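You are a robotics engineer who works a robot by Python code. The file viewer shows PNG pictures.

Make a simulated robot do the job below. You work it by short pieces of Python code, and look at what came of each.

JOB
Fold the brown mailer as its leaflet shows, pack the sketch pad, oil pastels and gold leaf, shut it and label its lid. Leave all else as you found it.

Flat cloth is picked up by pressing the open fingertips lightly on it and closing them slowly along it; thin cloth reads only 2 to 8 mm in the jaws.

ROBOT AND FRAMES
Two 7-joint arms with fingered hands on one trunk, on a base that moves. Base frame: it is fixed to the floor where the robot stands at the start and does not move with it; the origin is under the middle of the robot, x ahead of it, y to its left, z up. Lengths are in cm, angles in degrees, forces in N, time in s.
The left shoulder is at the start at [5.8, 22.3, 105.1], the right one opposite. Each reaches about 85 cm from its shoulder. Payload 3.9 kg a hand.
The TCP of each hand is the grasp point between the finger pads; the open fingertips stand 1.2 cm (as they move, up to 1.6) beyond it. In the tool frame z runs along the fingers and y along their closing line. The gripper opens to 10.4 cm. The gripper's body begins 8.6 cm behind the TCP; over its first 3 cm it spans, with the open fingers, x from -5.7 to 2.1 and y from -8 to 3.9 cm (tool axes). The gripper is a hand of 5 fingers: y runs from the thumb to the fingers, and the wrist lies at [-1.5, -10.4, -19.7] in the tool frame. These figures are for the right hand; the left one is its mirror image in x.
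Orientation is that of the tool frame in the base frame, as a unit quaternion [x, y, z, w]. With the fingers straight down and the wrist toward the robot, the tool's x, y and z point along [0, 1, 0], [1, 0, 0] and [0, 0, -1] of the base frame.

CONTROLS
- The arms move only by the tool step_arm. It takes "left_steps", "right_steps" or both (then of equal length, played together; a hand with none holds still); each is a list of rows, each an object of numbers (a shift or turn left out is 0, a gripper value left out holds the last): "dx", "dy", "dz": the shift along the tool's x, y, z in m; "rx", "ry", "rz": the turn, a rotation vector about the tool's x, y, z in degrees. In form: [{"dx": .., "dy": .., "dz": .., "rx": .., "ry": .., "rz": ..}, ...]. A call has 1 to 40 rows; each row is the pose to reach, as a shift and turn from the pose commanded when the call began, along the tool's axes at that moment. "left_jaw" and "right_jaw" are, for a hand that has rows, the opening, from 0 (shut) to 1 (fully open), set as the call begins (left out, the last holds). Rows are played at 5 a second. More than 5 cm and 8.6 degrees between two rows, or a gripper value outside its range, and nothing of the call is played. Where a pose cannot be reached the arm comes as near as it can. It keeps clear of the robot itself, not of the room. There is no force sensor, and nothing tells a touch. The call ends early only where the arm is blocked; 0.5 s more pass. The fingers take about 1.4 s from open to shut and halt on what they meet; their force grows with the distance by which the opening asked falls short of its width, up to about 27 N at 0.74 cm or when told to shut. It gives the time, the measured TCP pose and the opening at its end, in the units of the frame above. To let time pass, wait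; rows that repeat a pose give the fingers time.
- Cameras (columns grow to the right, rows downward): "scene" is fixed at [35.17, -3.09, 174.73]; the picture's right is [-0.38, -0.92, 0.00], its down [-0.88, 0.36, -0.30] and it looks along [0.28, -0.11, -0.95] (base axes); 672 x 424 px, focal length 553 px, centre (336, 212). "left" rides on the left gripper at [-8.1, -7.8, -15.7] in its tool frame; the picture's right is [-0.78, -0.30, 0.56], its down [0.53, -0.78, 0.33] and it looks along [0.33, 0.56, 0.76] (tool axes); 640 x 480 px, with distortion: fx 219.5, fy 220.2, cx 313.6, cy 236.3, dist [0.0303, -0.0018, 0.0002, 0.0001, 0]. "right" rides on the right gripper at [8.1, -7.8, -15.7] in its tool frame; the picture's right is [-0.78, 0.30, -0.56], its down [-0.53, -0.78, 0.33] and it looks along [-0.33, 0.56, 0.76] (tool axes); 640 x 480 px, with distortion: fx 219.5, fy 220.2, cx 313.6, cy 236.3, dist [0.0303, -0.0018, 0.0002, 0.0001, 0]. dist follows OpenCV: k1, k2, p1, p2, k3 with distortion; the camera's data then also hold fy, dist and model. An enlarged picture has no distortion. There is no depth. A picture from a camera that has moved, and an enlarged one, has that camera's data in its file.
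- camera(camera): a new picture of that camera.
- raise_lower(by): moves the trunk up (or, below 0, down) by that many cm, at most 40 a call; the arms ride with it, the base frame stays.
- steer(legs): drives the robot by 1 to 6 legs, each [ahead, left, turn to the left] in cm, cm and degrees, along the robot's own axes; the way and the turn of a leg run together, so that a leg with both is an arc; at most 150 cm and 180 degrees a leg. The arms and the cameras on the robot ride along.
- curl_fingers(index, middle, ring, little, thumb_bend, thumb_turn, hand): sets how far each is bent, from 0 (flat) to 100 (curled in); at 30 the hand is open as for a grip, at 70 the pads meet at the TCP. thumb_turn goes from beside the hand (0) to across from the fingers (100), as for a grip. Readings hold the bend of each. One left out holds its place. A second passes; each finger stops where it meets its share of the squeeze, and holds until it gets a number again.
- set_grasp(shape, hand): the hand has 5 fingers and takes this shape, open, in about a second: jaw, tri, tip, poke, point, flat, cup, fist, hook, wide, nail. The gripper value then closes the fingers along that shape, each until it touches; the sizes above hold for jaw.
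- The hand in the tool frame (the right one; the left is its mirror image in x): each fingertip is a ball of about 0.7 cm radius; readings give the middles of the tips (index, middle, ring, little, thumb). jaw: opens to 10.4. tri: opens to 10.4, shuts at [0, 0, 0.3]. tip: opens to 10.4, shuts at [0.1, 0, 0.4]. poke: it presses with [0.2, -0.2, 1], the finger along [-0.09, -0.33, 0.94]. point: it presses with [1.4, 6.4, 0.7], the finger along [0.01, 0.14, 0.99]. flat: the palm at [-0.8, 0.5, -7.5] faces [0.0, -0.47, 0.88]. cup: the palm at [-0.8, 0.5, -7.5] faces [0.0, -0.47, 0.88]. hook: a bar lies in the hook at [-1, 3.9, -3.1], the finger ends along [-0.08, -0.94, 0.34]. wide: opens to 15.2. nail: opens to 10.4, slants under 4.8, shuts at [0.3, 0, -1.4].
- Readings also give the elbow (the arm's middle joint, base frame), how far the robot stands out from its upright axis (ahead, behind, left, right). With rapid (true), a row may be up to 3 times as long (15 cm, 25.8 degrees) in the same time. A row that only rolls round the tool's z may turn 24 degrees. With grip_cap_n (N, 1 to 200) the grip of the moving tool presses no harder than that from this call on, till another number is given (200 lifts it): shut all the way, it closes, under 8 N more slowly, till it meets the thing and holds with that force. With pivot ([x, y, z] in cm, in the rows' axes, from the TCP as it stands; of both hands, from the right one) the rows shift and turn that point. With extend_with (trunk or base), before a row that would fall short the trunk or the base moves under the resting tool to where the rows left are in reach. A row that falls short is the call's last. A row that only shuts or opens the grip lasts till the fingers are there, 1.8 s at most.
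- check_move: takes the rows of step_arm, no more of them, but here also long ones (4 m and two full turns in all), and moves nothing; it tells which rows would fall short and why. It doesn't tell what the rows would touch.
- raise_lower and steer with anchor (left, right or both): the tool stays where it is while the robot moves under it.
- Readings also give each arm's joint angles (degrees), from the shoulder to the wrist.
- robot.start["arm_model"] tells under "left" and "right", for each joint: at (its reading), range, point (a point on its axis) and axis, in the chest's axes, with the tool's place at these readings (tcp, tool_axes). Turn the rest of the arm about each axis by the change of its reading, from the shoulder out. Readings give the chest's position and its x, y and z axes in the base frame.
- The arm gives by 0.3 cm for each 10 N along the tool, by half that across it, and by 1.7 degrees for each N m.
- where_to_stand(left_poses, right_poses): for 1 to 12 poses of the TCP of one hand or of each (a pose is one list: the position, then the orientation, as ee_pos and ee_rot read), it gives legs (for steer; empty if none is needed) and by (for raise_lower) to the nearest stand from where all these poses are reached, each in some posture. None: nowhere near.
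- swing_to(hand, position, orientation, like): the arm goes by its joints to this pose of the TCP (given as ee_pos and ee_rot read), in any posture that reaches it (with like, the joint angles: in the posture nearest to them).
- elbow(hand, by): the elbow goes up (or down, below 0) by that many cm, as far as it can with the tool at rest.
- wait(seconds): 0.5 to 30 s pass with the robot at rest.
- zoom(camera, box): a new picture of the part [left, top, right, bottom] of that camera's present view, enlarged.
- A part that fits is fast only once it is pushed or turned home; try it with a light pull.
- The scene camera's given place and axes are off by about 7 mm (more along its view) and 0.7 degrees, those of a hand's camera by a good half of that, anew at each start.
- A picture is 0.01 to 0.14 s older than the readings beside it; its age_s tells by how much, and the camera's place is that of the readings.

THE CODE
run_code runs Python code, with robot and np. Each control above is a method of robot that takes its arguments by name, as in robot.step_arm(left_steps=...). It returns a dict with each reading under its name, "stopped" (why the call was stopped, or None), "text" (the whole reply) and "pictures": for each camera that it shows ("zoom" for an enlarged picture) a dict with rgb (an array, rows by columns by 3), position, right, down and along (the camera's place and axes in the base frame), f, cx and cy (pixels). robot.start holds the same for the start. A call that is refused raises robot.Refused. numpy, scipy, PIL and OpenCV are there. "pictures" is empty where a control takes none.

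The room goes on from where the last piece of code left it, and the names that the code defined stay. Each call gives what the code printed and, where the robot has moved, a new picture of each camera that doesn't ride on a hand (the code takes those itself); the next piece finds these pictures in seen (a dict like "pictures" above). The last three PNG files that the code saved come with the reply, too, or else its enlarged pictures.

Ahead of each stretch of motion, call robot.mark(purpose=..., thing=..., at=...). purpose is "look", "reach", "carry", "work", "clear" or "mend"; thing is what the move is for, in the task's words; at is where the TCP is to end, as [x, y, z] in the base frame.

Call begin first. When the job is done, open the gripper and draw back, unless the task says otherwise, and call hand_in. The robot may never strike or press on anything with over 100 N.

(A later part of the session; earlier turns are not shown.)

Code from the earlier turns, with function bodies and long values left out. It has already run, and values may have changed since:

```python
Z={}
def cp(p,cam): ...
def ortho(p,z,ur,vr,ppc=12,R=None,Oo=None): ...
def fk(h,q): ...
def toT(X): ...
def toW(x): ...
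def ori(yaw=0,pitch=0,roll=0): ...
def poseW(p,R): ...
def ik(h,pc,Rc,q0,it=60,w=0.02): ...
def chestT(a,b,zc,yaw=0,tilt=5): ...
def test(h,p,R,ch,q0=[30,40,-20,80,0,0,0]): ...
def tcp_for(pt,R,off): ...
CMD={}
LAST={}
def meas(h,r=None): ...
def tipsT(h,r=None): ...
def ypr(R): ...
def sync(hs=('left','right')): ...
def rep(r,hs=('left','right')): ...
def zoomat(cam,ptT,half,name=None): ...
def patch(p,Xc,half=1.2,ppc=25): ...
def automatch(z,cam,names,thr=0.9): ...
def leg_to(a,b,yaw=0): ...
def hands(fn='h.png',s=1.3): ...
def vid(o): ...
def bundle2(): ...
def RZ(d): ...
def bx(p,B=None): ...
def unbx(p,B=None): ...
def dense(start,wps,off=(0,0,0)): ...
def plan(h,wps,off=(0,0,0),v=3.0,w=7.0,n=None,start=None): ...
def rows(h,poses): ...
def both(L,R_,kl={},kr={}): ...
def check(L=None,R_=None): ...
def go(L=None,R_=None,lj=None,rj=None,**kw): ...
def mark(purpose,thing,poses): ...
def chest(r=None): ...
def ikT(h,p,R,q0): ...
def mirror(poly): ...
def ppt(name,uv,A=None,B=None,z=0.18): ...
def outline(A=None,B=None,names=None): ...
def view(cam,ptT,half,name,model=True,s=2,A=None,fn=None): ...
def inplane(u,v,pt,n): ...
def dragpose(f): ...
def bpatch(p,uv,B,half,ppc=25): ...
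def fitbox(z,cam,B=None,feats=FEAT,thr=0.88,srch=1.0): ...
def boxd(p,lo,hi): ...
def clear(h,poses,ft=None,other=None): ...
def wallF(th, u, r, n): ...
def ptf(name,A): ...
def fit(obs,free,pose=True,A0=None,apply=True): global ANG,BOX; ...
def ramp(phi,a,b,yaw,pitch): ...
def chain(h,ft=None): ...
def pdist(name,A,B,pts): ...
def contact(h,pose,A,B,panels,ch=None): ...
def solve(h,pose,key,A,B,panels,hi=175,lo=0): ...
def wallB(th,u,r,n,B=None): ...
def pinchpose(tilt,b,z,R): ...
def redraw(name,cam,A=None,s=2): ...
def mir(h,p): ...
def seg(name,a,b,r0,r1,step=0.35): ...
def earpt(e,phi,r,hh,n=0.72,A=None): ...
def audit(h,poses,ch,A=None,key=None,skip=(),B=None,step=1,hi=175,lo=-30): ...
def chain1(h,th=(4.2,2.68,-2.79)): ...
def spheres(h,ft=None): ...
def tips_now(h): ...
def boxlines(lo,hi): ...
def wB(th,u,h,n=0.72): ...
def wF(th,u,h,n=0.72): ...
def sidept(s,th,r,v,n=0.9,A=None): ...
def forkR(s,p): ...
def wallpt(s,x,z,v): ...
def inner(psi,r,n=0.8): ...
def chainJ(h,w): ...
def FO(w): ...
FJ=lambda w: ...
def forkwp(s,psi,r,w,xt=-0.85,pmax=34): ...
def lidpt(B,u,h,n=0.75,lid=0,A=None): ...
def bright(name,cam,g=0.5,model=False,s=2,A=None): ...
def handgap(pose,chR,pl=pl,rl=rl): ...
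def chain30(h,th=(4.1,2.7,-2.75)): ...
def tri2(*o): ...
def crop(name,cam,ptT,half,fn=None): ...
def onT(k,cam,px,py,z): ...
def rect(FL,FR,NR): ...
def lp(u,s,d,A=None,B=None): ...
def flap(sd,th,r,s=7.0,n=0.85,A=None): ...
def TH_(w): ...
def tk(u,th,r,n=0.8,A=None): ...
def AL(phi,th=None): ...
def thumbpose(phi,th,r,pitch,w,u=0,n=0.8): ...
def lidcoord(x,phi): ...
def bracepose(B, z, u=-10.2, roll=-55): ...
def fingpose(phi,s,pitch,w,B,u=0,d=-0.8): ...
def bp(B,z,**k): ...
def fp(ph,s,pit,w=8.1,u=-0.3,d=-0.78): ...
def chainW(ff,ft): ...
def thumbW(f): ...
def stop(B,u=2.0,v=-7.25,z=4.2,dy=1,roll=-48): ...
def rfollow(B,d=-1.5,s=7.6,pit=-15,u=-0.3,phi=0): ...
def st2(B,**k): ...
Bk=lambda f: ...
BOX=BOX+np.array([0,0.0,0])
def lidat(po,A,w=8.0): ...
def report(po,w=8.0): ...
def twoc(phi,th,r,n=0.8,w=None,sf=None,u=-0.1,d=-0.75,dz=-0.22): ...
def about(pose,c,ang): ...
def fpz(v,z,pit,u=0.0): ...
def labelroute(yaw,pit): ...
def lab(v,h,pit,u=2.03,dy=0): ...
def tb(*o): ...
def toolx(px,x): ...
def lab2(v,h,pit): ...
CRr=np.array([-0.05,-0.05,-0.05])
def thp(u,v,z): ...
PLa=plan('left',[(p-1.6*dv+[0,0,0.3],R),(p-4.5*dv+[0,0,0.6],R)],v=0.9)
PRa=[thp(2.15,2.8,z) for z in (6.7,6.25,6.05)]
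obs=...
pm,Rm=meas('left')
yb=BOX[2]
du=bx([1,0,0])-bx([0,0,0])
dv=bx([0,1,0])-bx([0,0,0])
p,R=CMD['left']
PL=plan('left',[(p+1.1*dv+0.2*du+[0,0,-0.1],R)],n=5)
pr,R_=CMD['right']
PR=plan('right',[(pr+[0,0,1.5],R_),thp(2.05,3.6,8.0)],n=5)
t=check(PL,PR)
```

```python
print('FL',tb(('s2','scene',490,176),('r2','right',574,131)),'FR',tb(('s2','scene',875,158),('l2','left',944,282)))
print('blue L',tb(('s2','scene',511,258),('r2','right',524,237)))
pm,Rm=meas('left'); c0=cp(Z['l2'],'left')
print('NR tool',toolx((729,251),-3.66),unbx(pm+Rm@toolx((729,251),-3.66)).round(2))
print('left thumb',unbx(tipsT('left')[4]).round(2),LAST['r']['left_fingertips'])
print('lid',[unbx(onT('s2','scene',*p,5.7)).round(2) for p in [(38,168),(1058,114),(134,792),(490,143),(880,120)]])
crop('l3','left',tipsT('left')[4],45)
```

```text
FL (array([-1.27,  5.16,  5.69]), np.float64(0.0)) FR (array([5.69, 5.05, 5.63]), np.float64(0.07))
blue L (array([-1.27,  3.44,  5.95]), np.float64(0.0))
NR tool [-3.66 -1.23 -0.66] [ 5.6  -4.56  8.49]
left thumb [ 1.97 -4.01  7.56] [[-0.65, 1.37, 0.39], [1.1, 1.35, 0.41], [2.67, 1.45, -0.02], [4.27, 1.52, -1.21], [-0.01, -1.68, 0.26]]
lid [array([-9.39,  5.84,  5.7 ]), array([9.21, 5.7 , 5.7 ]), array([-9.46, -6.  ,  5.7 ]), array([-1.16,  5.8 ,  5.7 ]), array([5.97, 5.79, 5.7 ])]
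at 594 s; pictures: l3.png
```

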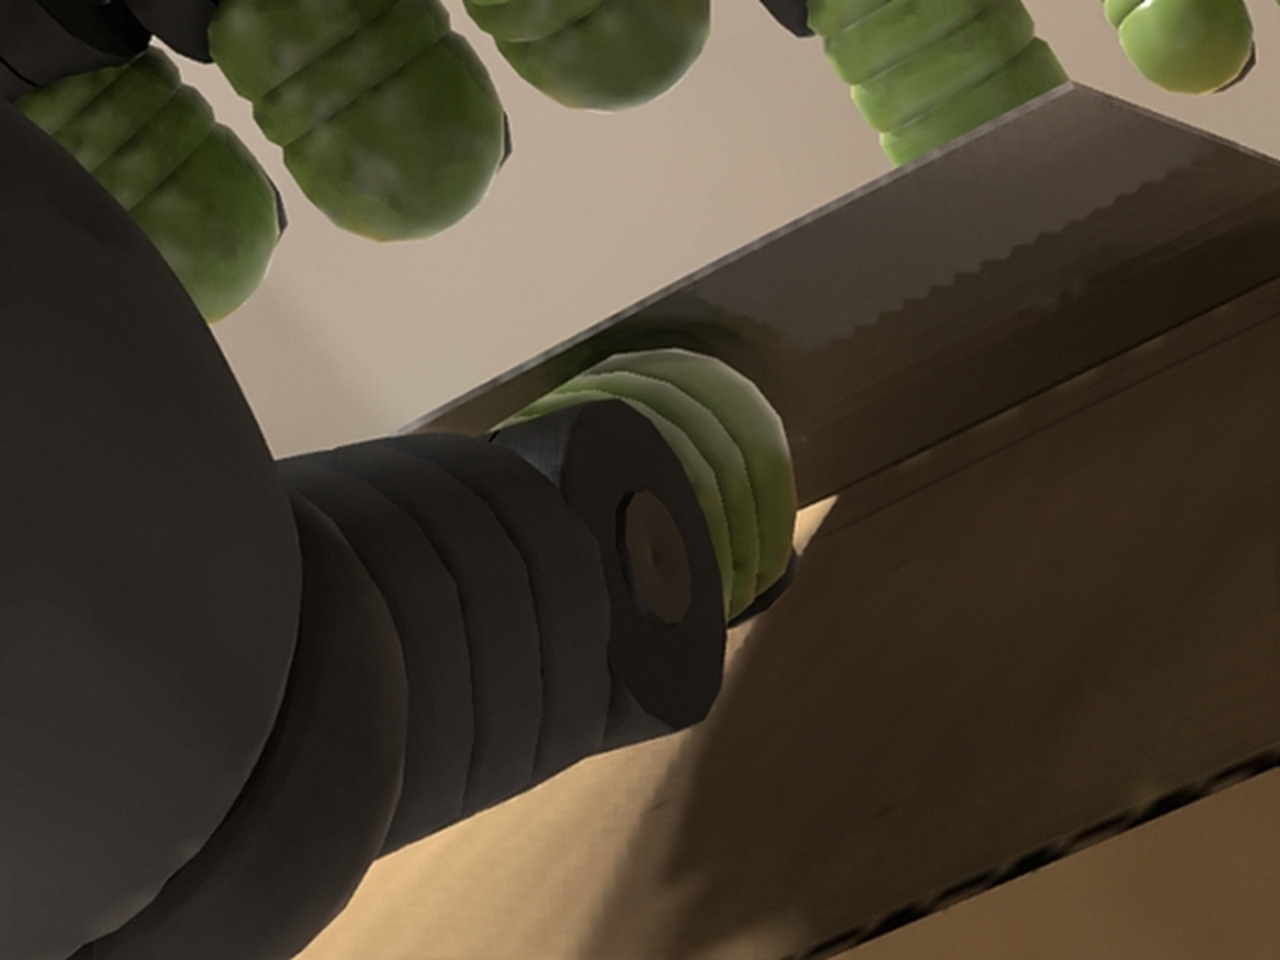

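```python
p,R=CMD['left']
PRa=[thp(2.15,3.6,z) for z in (7.0,6.4,6.1,6.1)]
PLa=[(p-k*dv+[0,0,-0.2*k],R) for k in (0.25,0.5,0.7)]
PL=[CMD['left']]*4+PLa; PR=PRa+[PRa[-1]]*3
t=check(PL,PR)
if 'every row' in t:
    mark('work','label (press it onto the lid)',PR)
    go(PL,PR)
    print(unbx(tipsT('right')[4]),unbx(tipsT('left')[4]))
    crop('s2','scene',bx([1,0,6]),70); crop('l2','left',bx([2,-2,6]),100); crop('l3','left',tipsT('left')[4],45)
```

```text
7 rows: every row is in reach
left fingertips at the last pose, as now bent (base frame): [[48.7, -51.0, 90.2], [49.2, -49.4, 90.0], [49.4, -47.7, 90.3], [49.0, -45.9, 90.9], [47.4, -50.0, 87.4]]
right fingertips at the last pose, as now bent (base frame): [[63.8, -55.1, 85.5], [63.3, -56.7, 85.5], [62.8, -58.2, 85.9], [62.5, -59.8, 87.2], [55.2, -52.8, 86.2]]
t 595.6
left [7.22 3.28 8.93] [-0.1 62.9 -3.8] w 1.29 err [-0.23 -0.14  0.01] 0.1deg q [  8.  -0. -59. 100. -89. -56.  83.] elb [-21. -34.   4.]
right [ 8.27 15.38  6.28] [-4.4 -4.4  0.2] w 7.34 err [-0.07 -0.09  0.21] 0.4deg q [ 73.  27. -79.  91.  43. -78.  68.] elb [ 35. -10.  27.]
[2.07 3.34 6.37] [ 1.98 -4.58  7.45]
at 596 s; pictures: scene, s2.png, l2.png, l3.png
```

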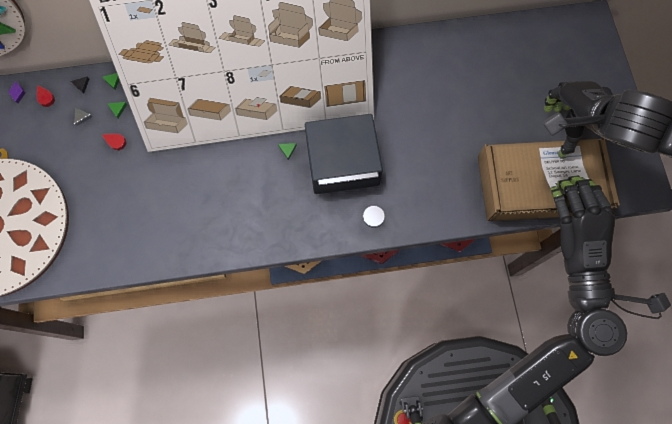

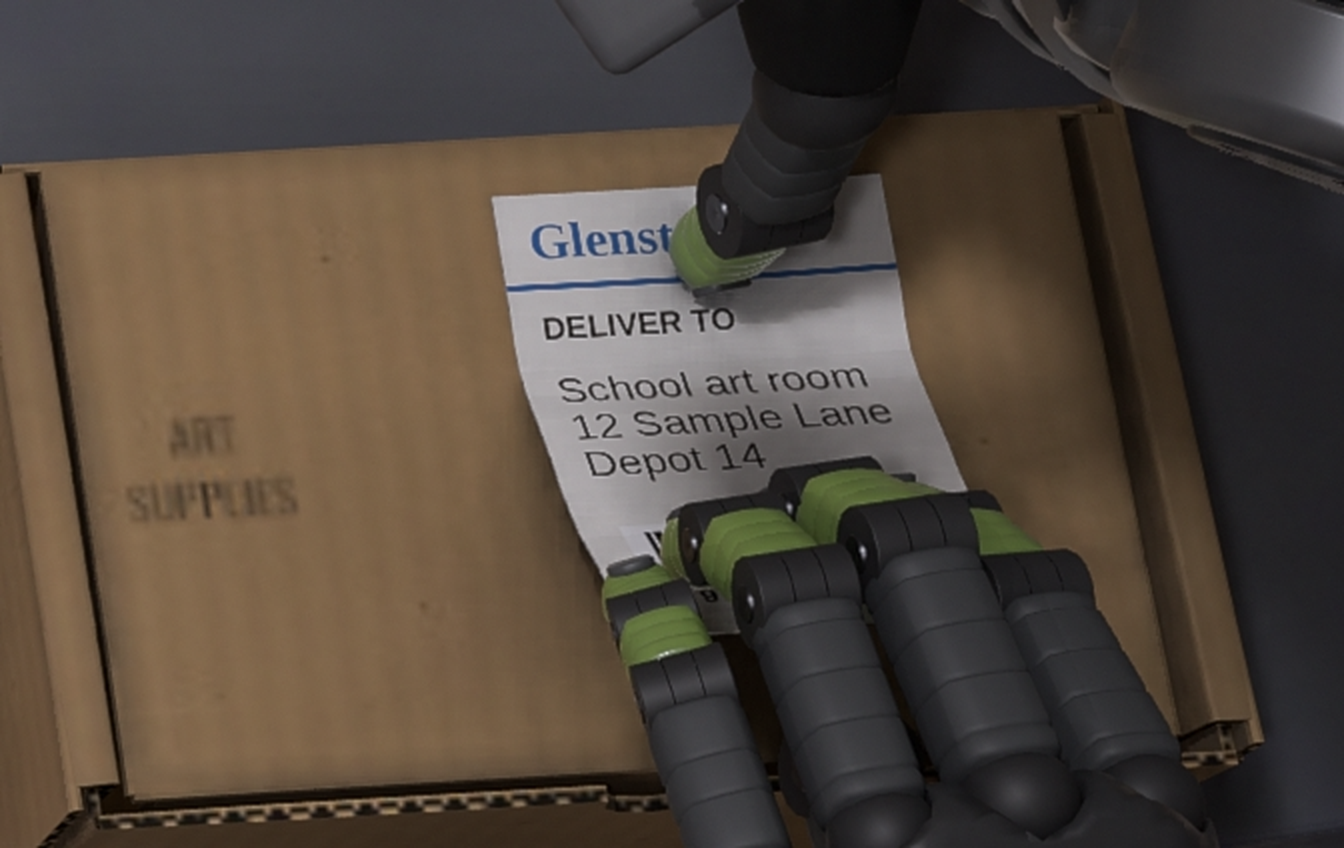

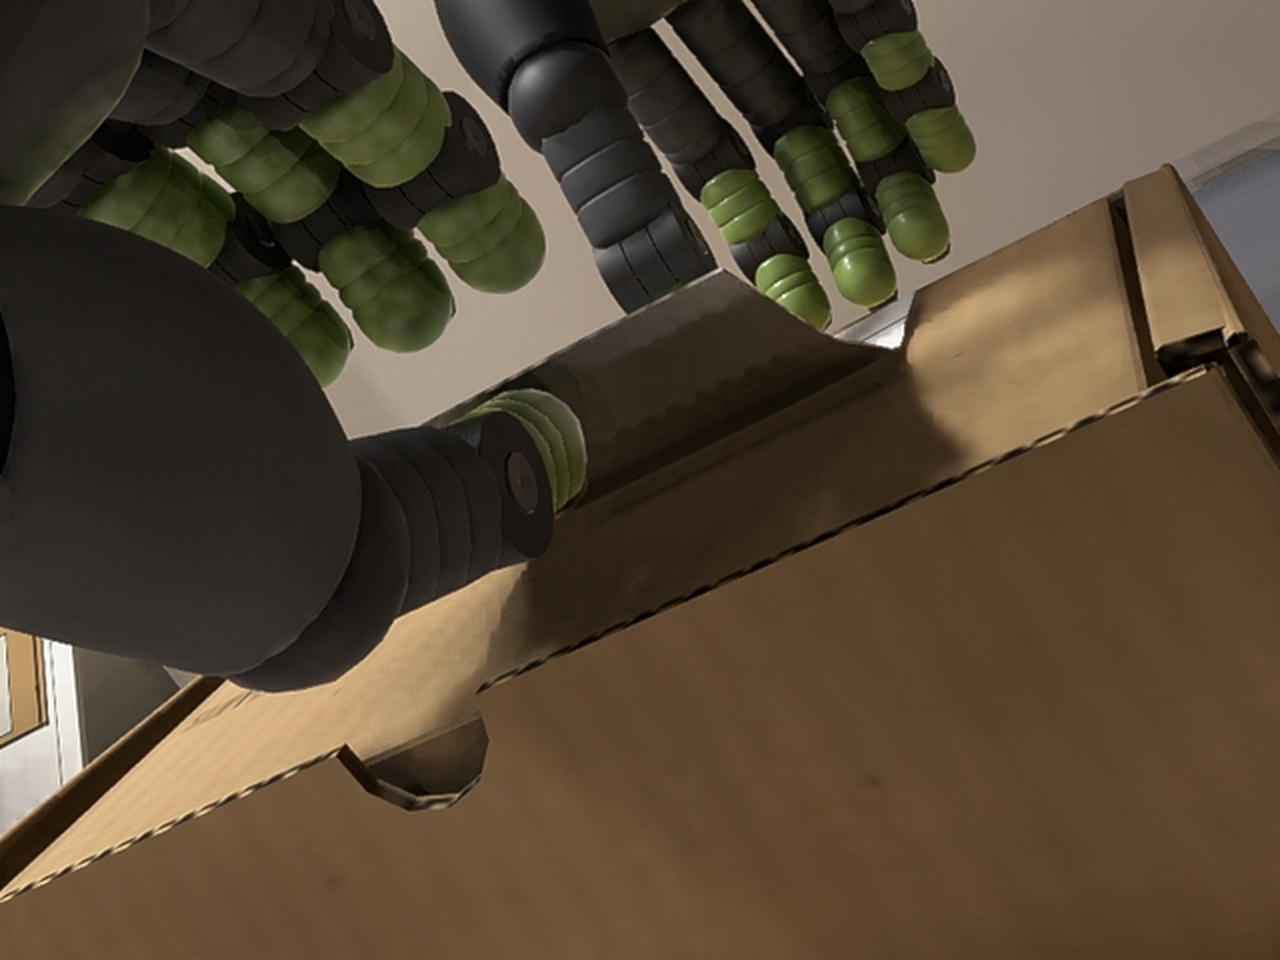

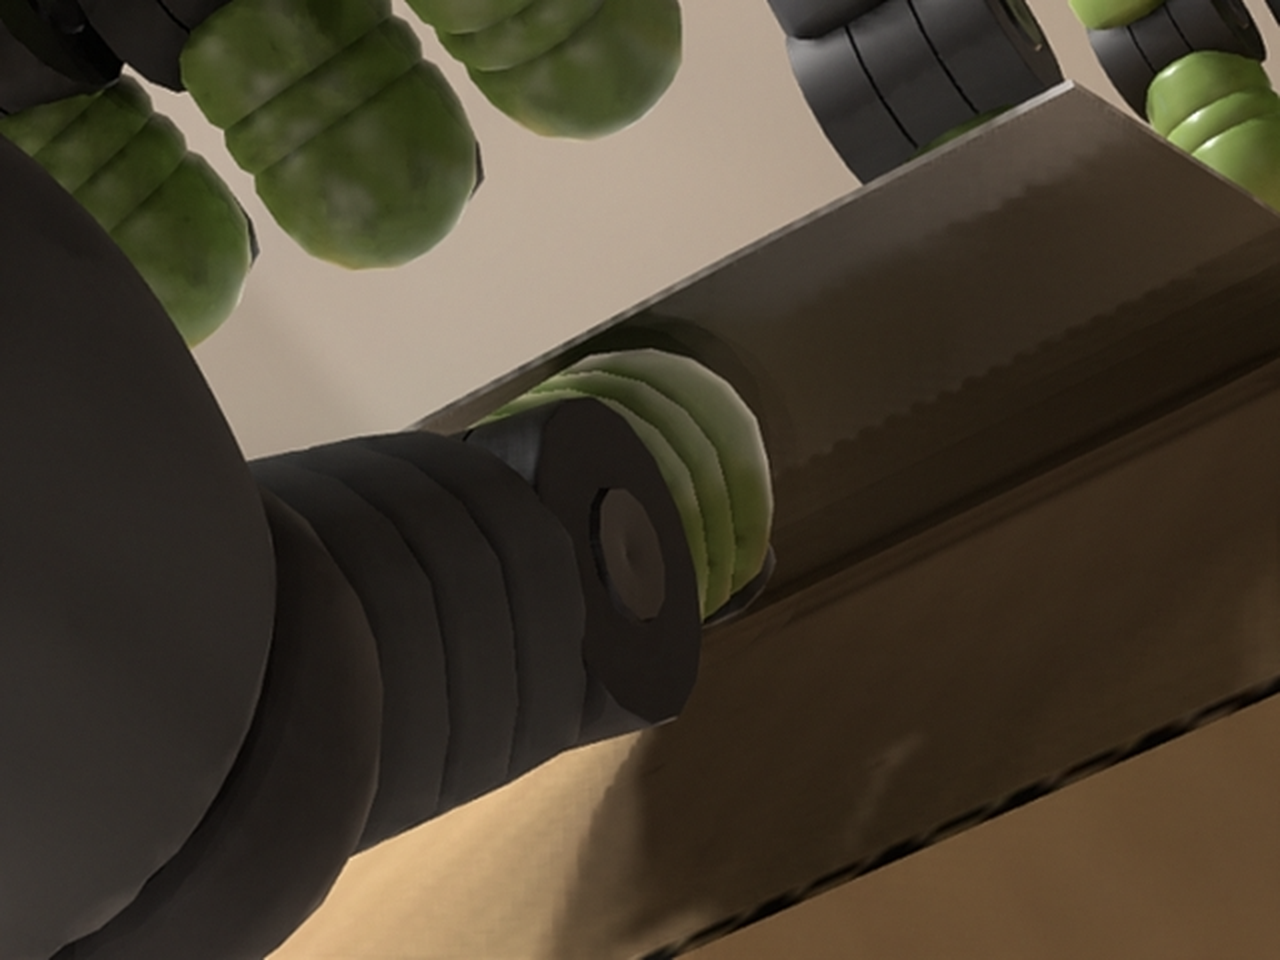

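```python
Z['sa']=Z['s2']
p,R=CMD['left']
PRa=[thp(2.15,3.75,5.92)]
PLa=[(p-k*dv+[0,0,0.3*k],R) for k in (0.3,0.6)]
go([CMD['left']],PRa,lj=2.8/15.2)
print(unbx(tipsT('right')[4]),unbx(tipsT('left')[4]))
crop('s4','scene',bx([1,0,6]),70)
go(PLa,None)
print(unbx(tipsT('right')[4]),unbx(tipsT('left')[4]))
crop('s2','scene',bx([1,0,6]),70); crop('l3','left',tipsT('left')[4],60)
```

```text
t 597.0
left [7.22 3.23 8.94] [-0.1 62.9 -3.8] w 2.63 err [-0.22 -0.19  0.02] 0.1deg q [  8.  -0. -59. 100. -89. -56.  83.] elb [-21. -34.   4.]
right [ 8.42 15.65  6.27] [-4.3 -4.7  0.1] w 7.5 err [0.06 0.03 0.38] 0.7deg q [ 73.  27. -79.  90.  43. -78.  68.] elb [ 35. -10.  26.]
[2.17 3.48 6.37] [ 2.06 -4.96  6.86]
t 597.9
left [7.38 2.73 9.33] [-0.1 62.9 -3.8] w 2.63 err [-0.01 -0.1   0.23] 0.1deg q [  7.  -0. -60. 101. -89. -57.  82.] elb [-22. -34.   4.]
right [ 8.4  15.59  6.28] [-4.3 -4.7  0.1] w 7.2 err [ 0.05 -0.03  0.39] 0.7deg q [ 73.  27. -79.  90.  43. -78.  68.] elb [ 35. -10.  26.]
[2.13 3.61 6.36] [ 2.26 -5.45  7.25]
at 598 s; pictures: scene, s4.png, s2.png, l3.png
```

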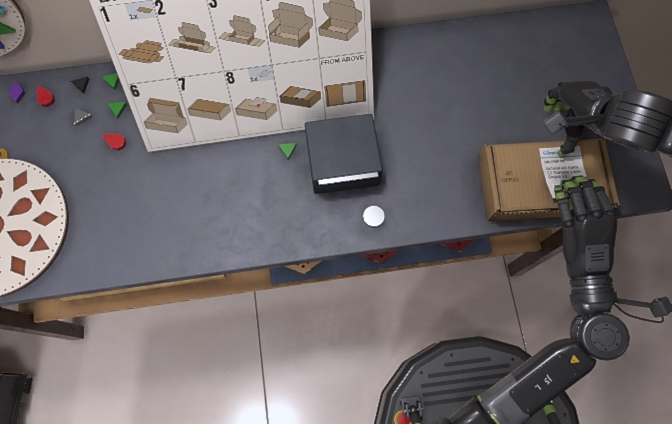

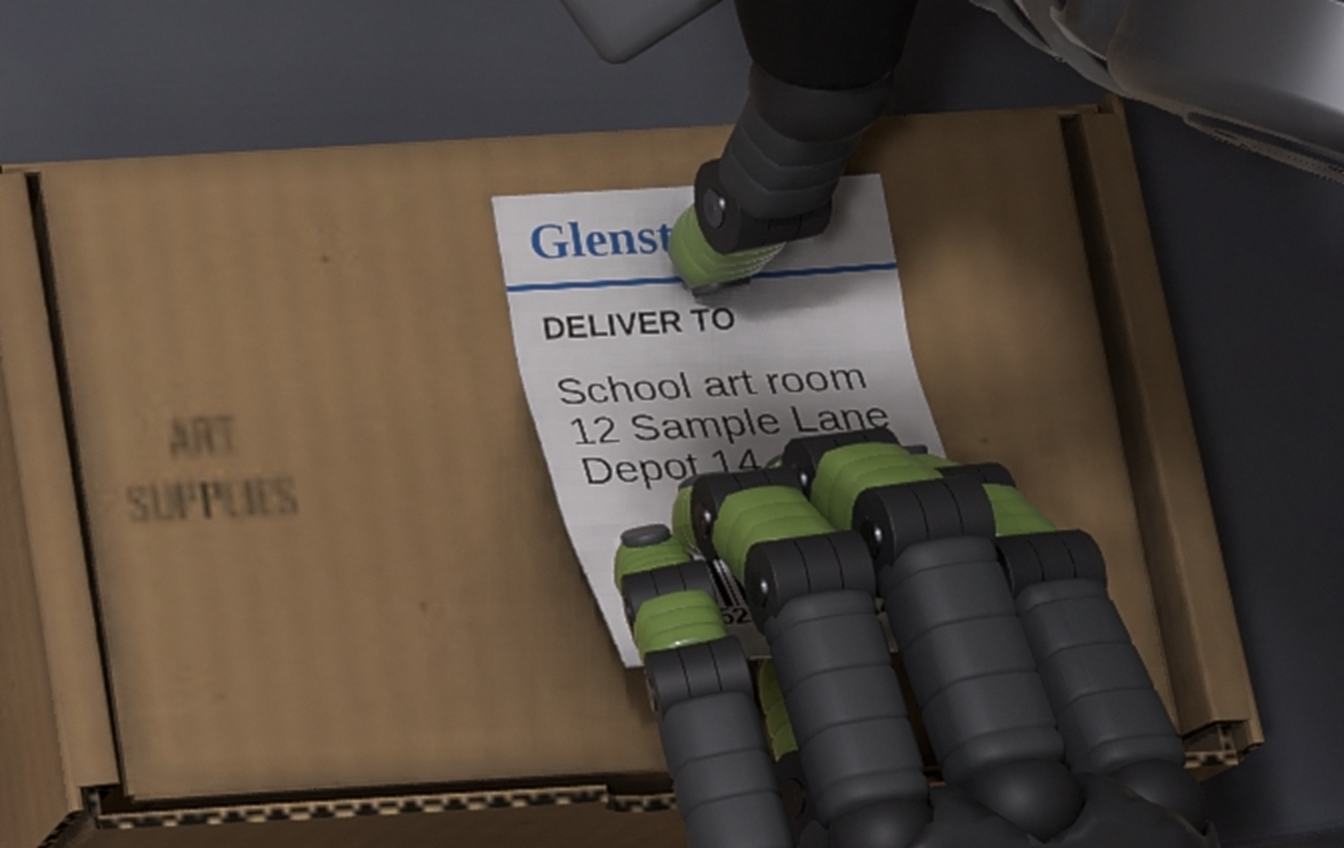

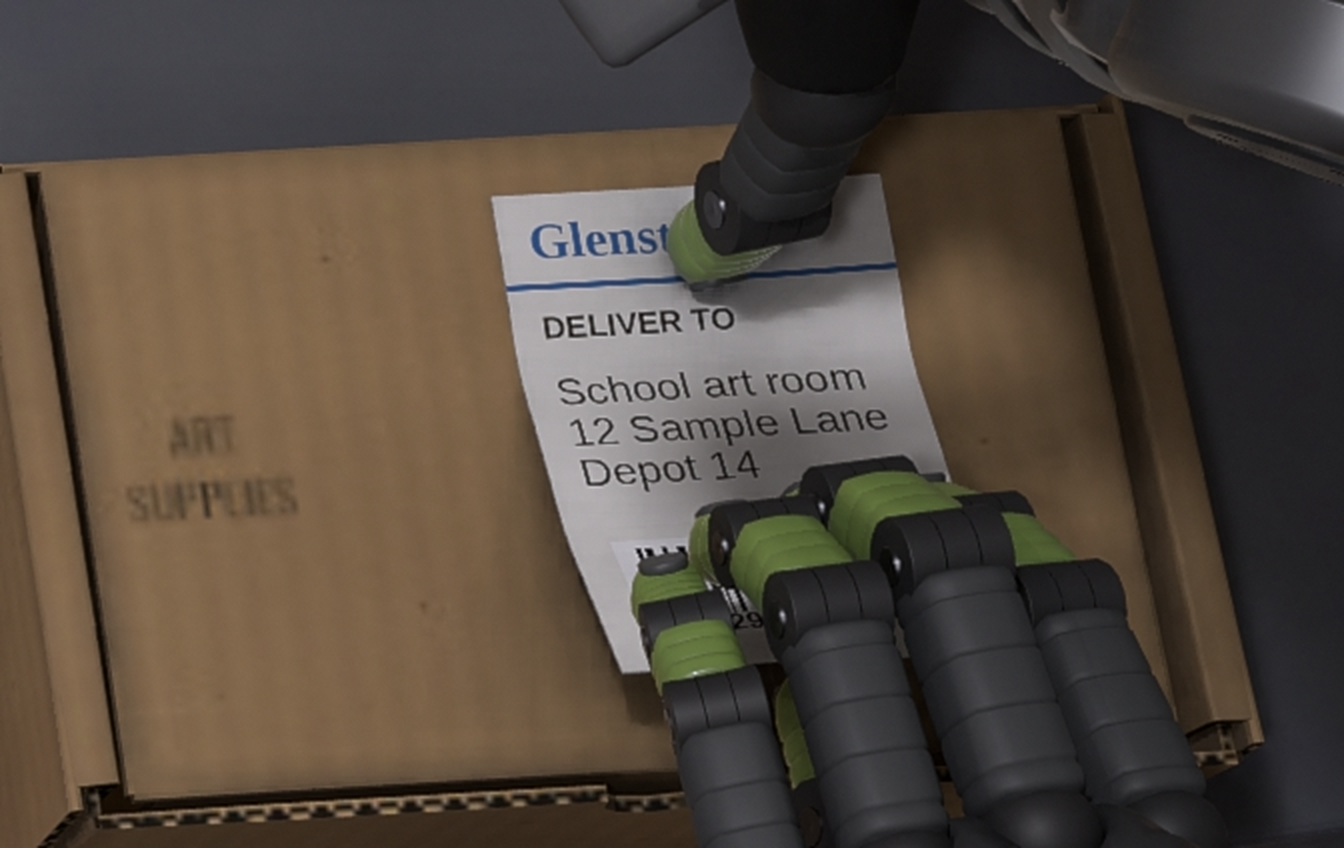

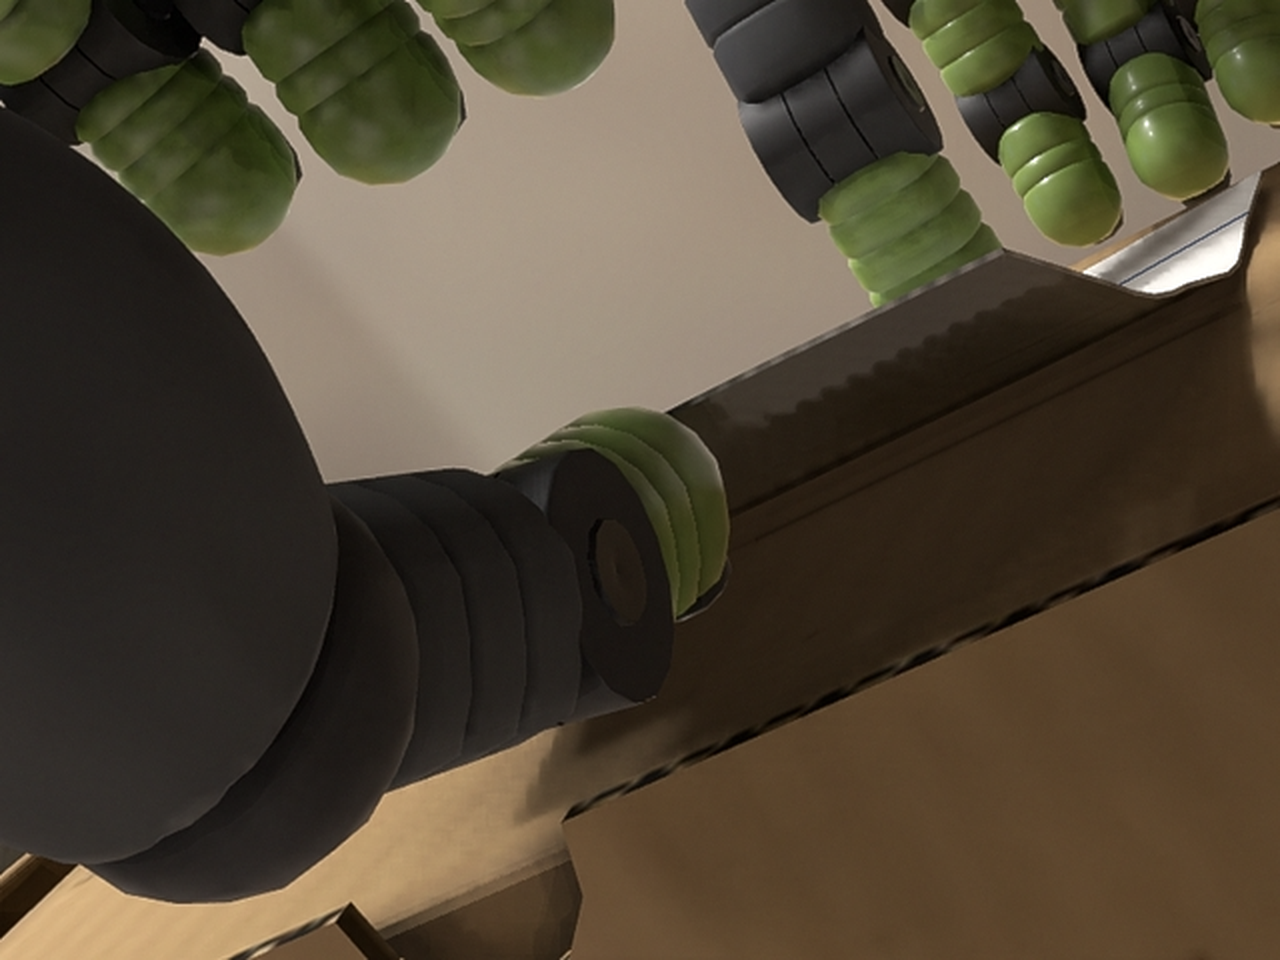

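```python
p,R=CMD['left']
PL=plan('left',[(p-2.0*dv+[0,0,0.2],R),(p-6.5*dv+[0,0,1.5],R)],v=1.3)
t=check(PL,None)
if 'every row' in t:
    mark('clear','label (let go of its near end)',PL)
    go(PL,None)
    crop('s2','scene',bx([1,0,6]),70); crop('l2','left',bx([2,-1,6]),70); crop('r2','right',bx([2,-1,6]),150)
```

```text
7 rows: every row is in reach
left fingertips at the last pose, as now bent (base frame): [[42.3, -48.8, 92.5], [42.8, -47.1, 92.4], [43.1, -45.4, 92.7], [42.6, -43.8, 93.3], [40.5, -47.7, 88.7]]
t 600.5
left [ 6.67 -3.87 10.6 ] [-0.1 62.9 -3.8] w 2.63 err [-0.22 -0.21 -0.  ] 0.1deg q [  3.   3. -68. 110. -92. -64.  78.] elb [-24. -36.   3.]
right [ 8.35 15.33  6.25] [-4.3 -4.7  0.1] w 7.3 err [-0.01 -0.29  0.36] 0.7deg q [ 73.  27. -79.  90.  43. -78.  68.] elb [ 35. -10.  26.]
at 600 s; pictures: scene, s2.png, l2.png, r2.png
```

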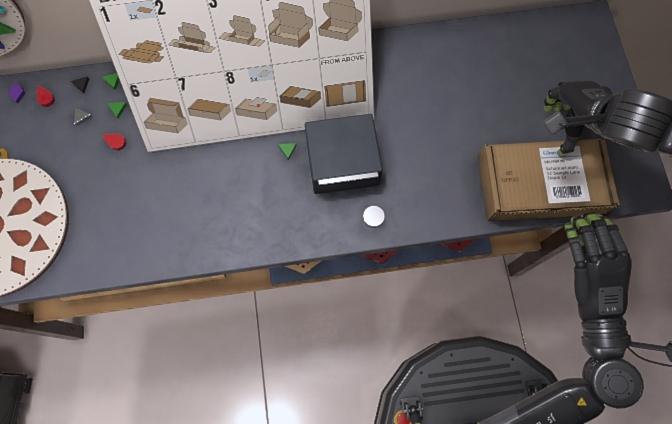

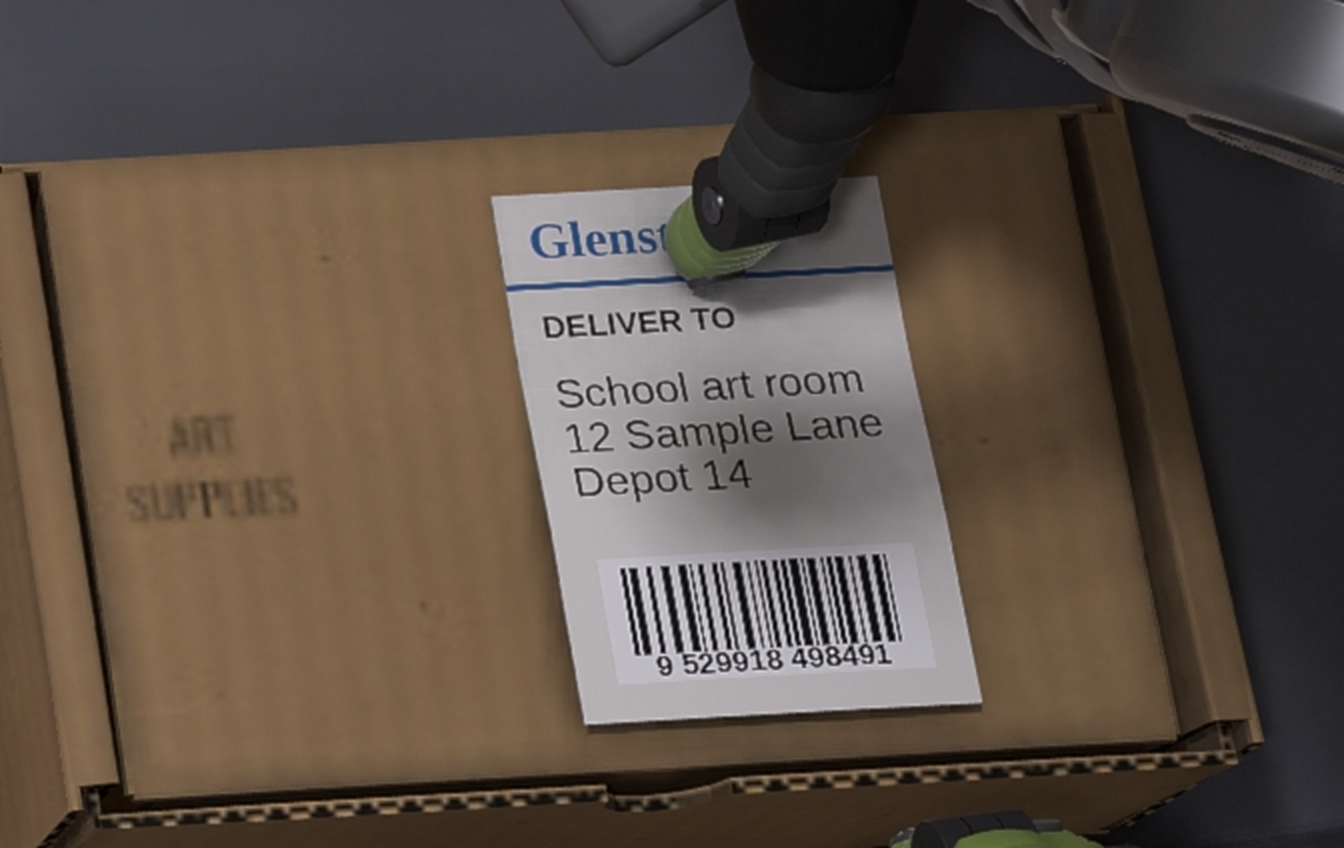

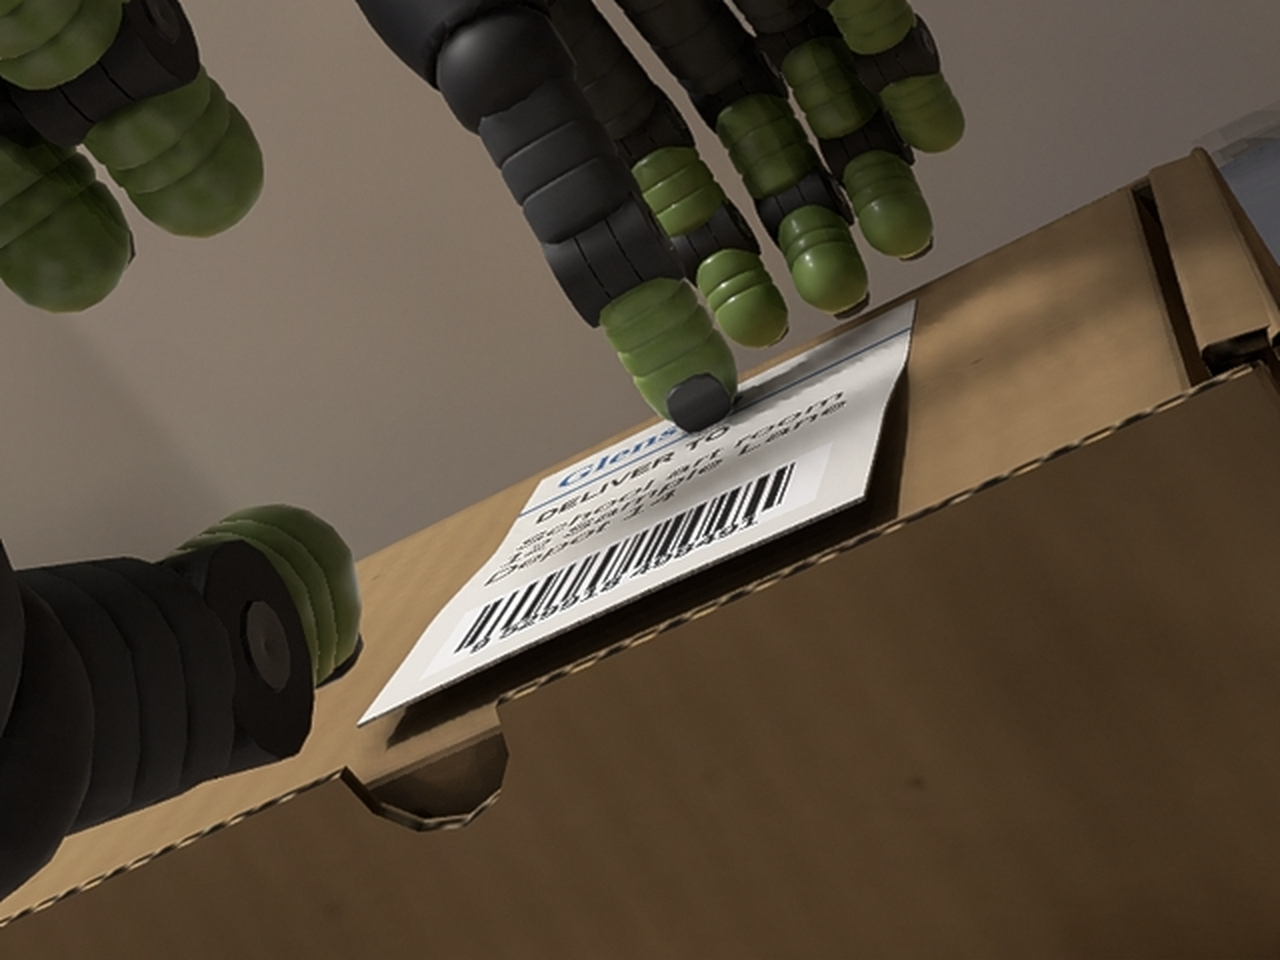

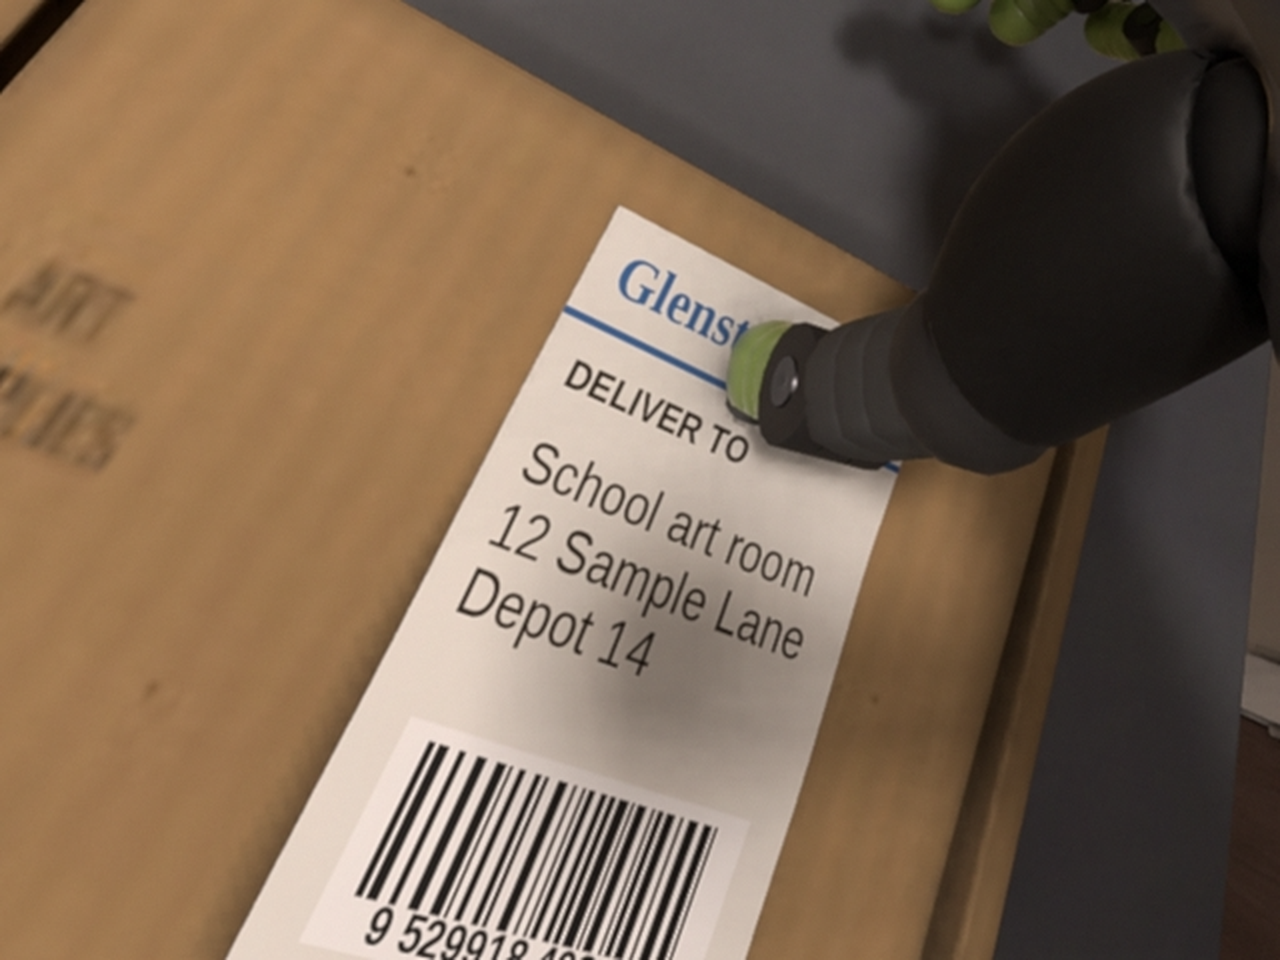

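```python
print('NL',tb(('s2','scene',585,724),('l2','left',358,723)),'NR',tb(('s2','scene',982,703),('l2','left',864,497)),'FR',tb(('s2','scene',877,176),('l2','left',915,300)),'FL',tb(('s2','scene',491,197),('r2','right',620,205)))
print('lid front at notch',tb(('s2','scene',1176,740),('l2','left',1191,387)))
def thq(u,v,z,pit=-4):
    R=ori(yb,pit,0); return tcp_for(bx([u,v,z]),R,TH_(7.3))+CRr,R
PR=[thq(2.1,3.5,6.7),thq(2.1,2.4,7.3),thq(2.1,0.8,7.3),thq(2.1,-0.1,6.8),thq(2.1,-0.2,6.2),thq(2.1,-0.2,5.85),thq(2.1,-0.2,5.8),thq(2.1,-0.2,5.8)]
t=check(None,PR)
if 'every row' in t:
    mark('work','label (press it onto the lid)',PR)
    go(None,PR)
    print(np.array([unbx(x) for x in tipsT('right')]).round(2))
    crop('s2','scene',bx([1,0,6]),70); crop('l2','left',bx([2,-1,6]),70)
```

```text
NL (array([-1.42, -5.28,  5.74]), np.float64(0.0)) NR (array([ 5.56, -5.35,  5.71]), np.float64(0.02)) FR (array([5.6 , 4.64, 5.8 ]), np.float64(0.05)) FL (array([-1.34,  4.84,  5.55]), np.float64(0.08))
lid front at notch (array([ 9.1 , -6.11,  5.46]), np.float64(0.12))
8 rows: every row is in reach
right fingertips at the last pose, as now bent (base frame): [[60.2, -53.8, 85.2], [59.7, -55.4, 85.2], [59.2, -56.9, 85.6], [58.9, -58.5, 86.9], [51.7, -51.5, 85.9]]
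t 602.3
left [ 6.7  -3.71 10.52] [-0.1 62.9 -3.8] w 2.63 err [-0.19 -0.06 -0.08] 0.1deg q [  3.   3. -68. 110. -91. -64.  78.] elb [-24. -37.   3.]
right [ 7.92 11.54  6.12] [-4.3 -4.4  0.2] w 7.46 err [-0.08 -0.15  0.35] 0.5deg q [ 72.  30. -80. 100.  41. -82.  74.] elb [ 36. -11.  26.]
[[ 1.39  8.45  5.4 ]
 [ 3.12  8.39  5.41]
 [ 4.61  8.46  5.85]
 [ 6.31  8.81  7.03]
 [ 1.96 -0.47  6.18]]
at 602 s; pictures: scene, s2.png, l2.png
```

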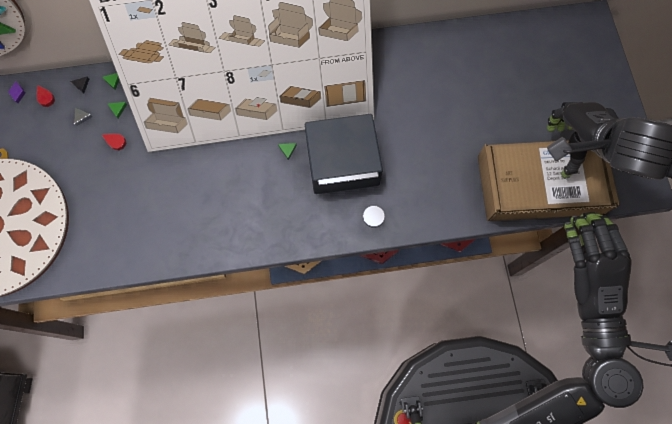

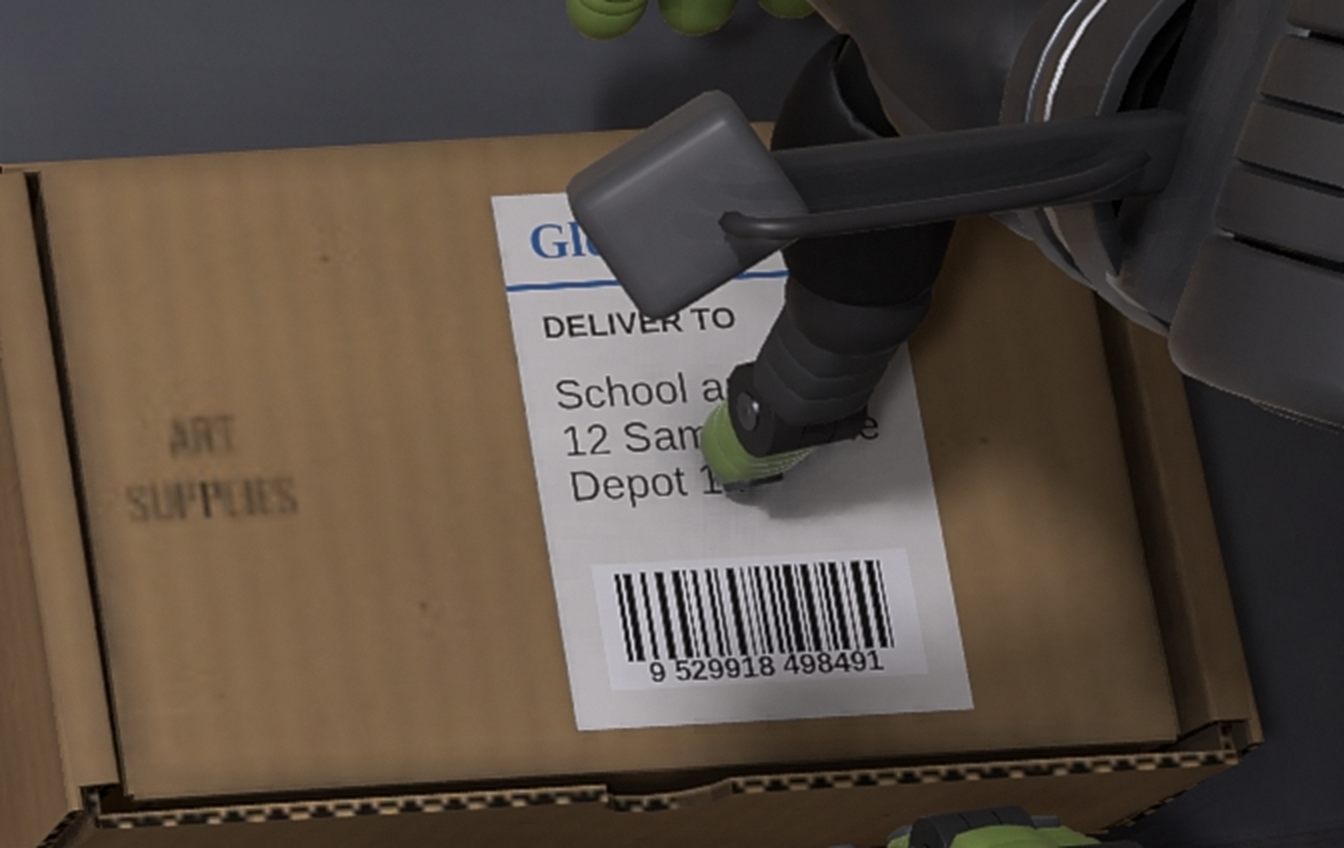

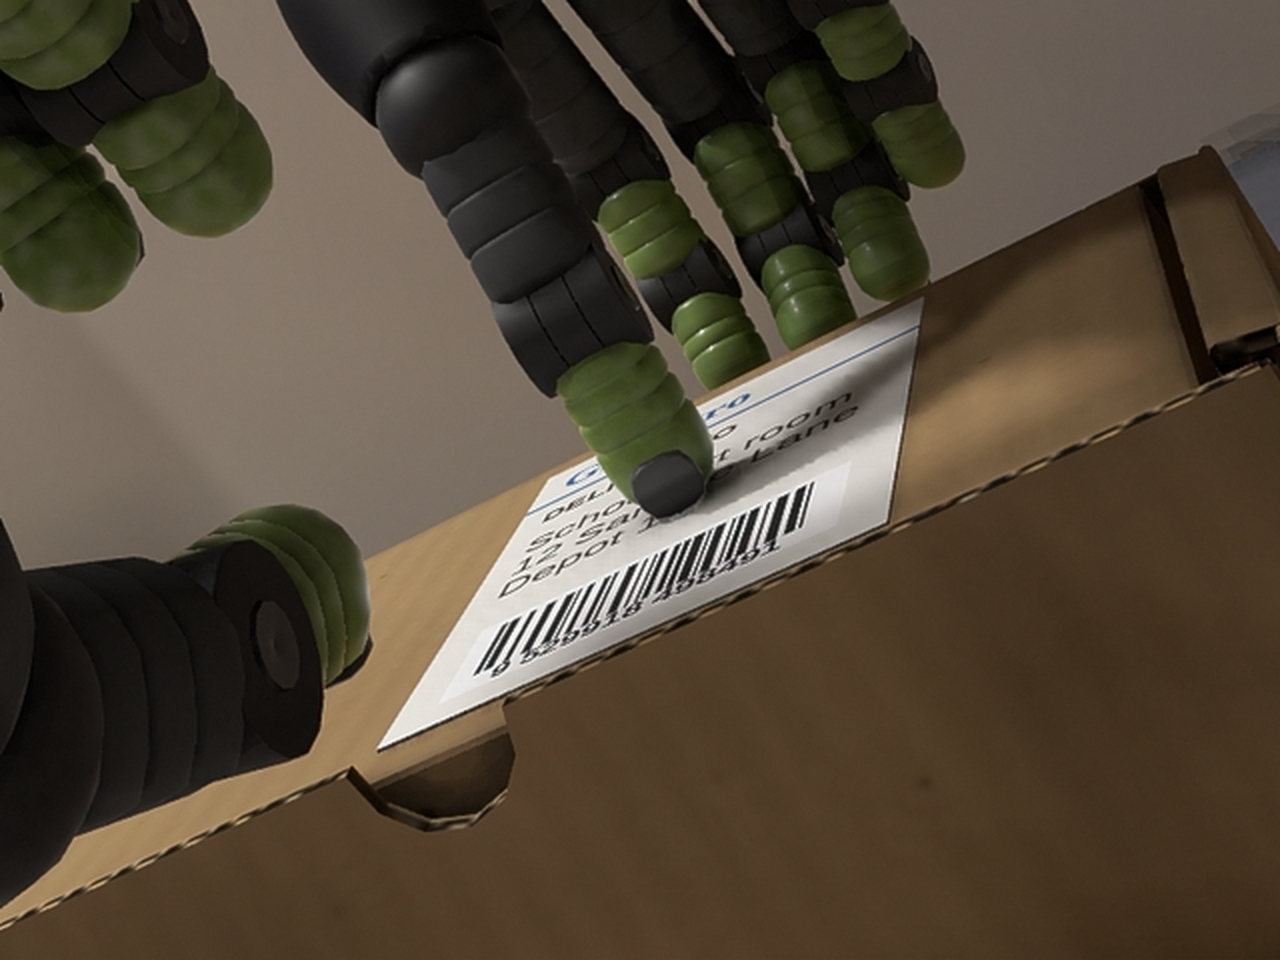

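```python
PR=[thq(2.1,-0.3,6.7,-2),thq(2.1,-0.9,7.3,2),thq(2.1,-2.4,7.3,4),thq(2.1,-3.6,6.7,4),thq(2.1,-3.7,6.1,4),thq(2.1,-3.7,5.75,4),thq(2.1,-3.7,5.68,4),thq(2.1,-3.7,5.68,4)]
print([unbx(p+R@FO(7.4)).round(1) for p,R in PR[:5]])
clear('right',PR)
t=check(None,PR)
if 'every row' in t:
    mark('work','label (press it onto the lid)',PR)
    go(None,PR)
    print(np.array([unbx(x) for x in tipsT('right')]).round(2))
    crop('s2','scene',bx([1,0,6]),70); crop('l2','left',bx([2,-1,6]),70)
```

```text
[array([2.1, 8.5, 6.3]), array([2.1, 7.9, 7.5]), array([2.1, 6.4, 7.8]), array([2.1, 5.2, 7.2]), array([2.1, 5.1, 6.6])]
right {'table': (4.9, 't4', 7), 'box': (-0.5, 't4', 5), 'hand': (3.9, 'w', 'k0', 7)}
8 rows: every row is in reach
right fingertips at the last pose, as now bent (base frame): [[56.9, -52.7, 86.3], [56.4, -54.3, 86.3], [55.8, -55.8, 86.7], [55.4, -57.3, 88.0], [48.3, -50.3, 85.8]]
t 604.2
left [ 6.67 -3.73 10.55] [-0.1 62.9 -3.8] w 2.63 err [-0.22 -0.08 -0.05] 0.1deg q [  3.   3. -68. 110. -91. -64.  78.] elb [-24. -37.   3.]
right [7.73 8.23 6.69] [-4.3  3.7  0.6] w 7.36 err [0.01 0.07 0.42] 0.7deg q [ 70.  33. -84. 113.  30. -86.  83.] elb [ 37. -12.  25.]
[[ 1.46  5.19  6.6 ]
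 [ 3.19  5.13  6.59]
 [ 4.68  5.13  7.01]
 [ 6.4   5.31  8.22]
 [ 2.03 -3.75  6.11]]
at 604 s; pictures: scene, s2.png, l2.png
```

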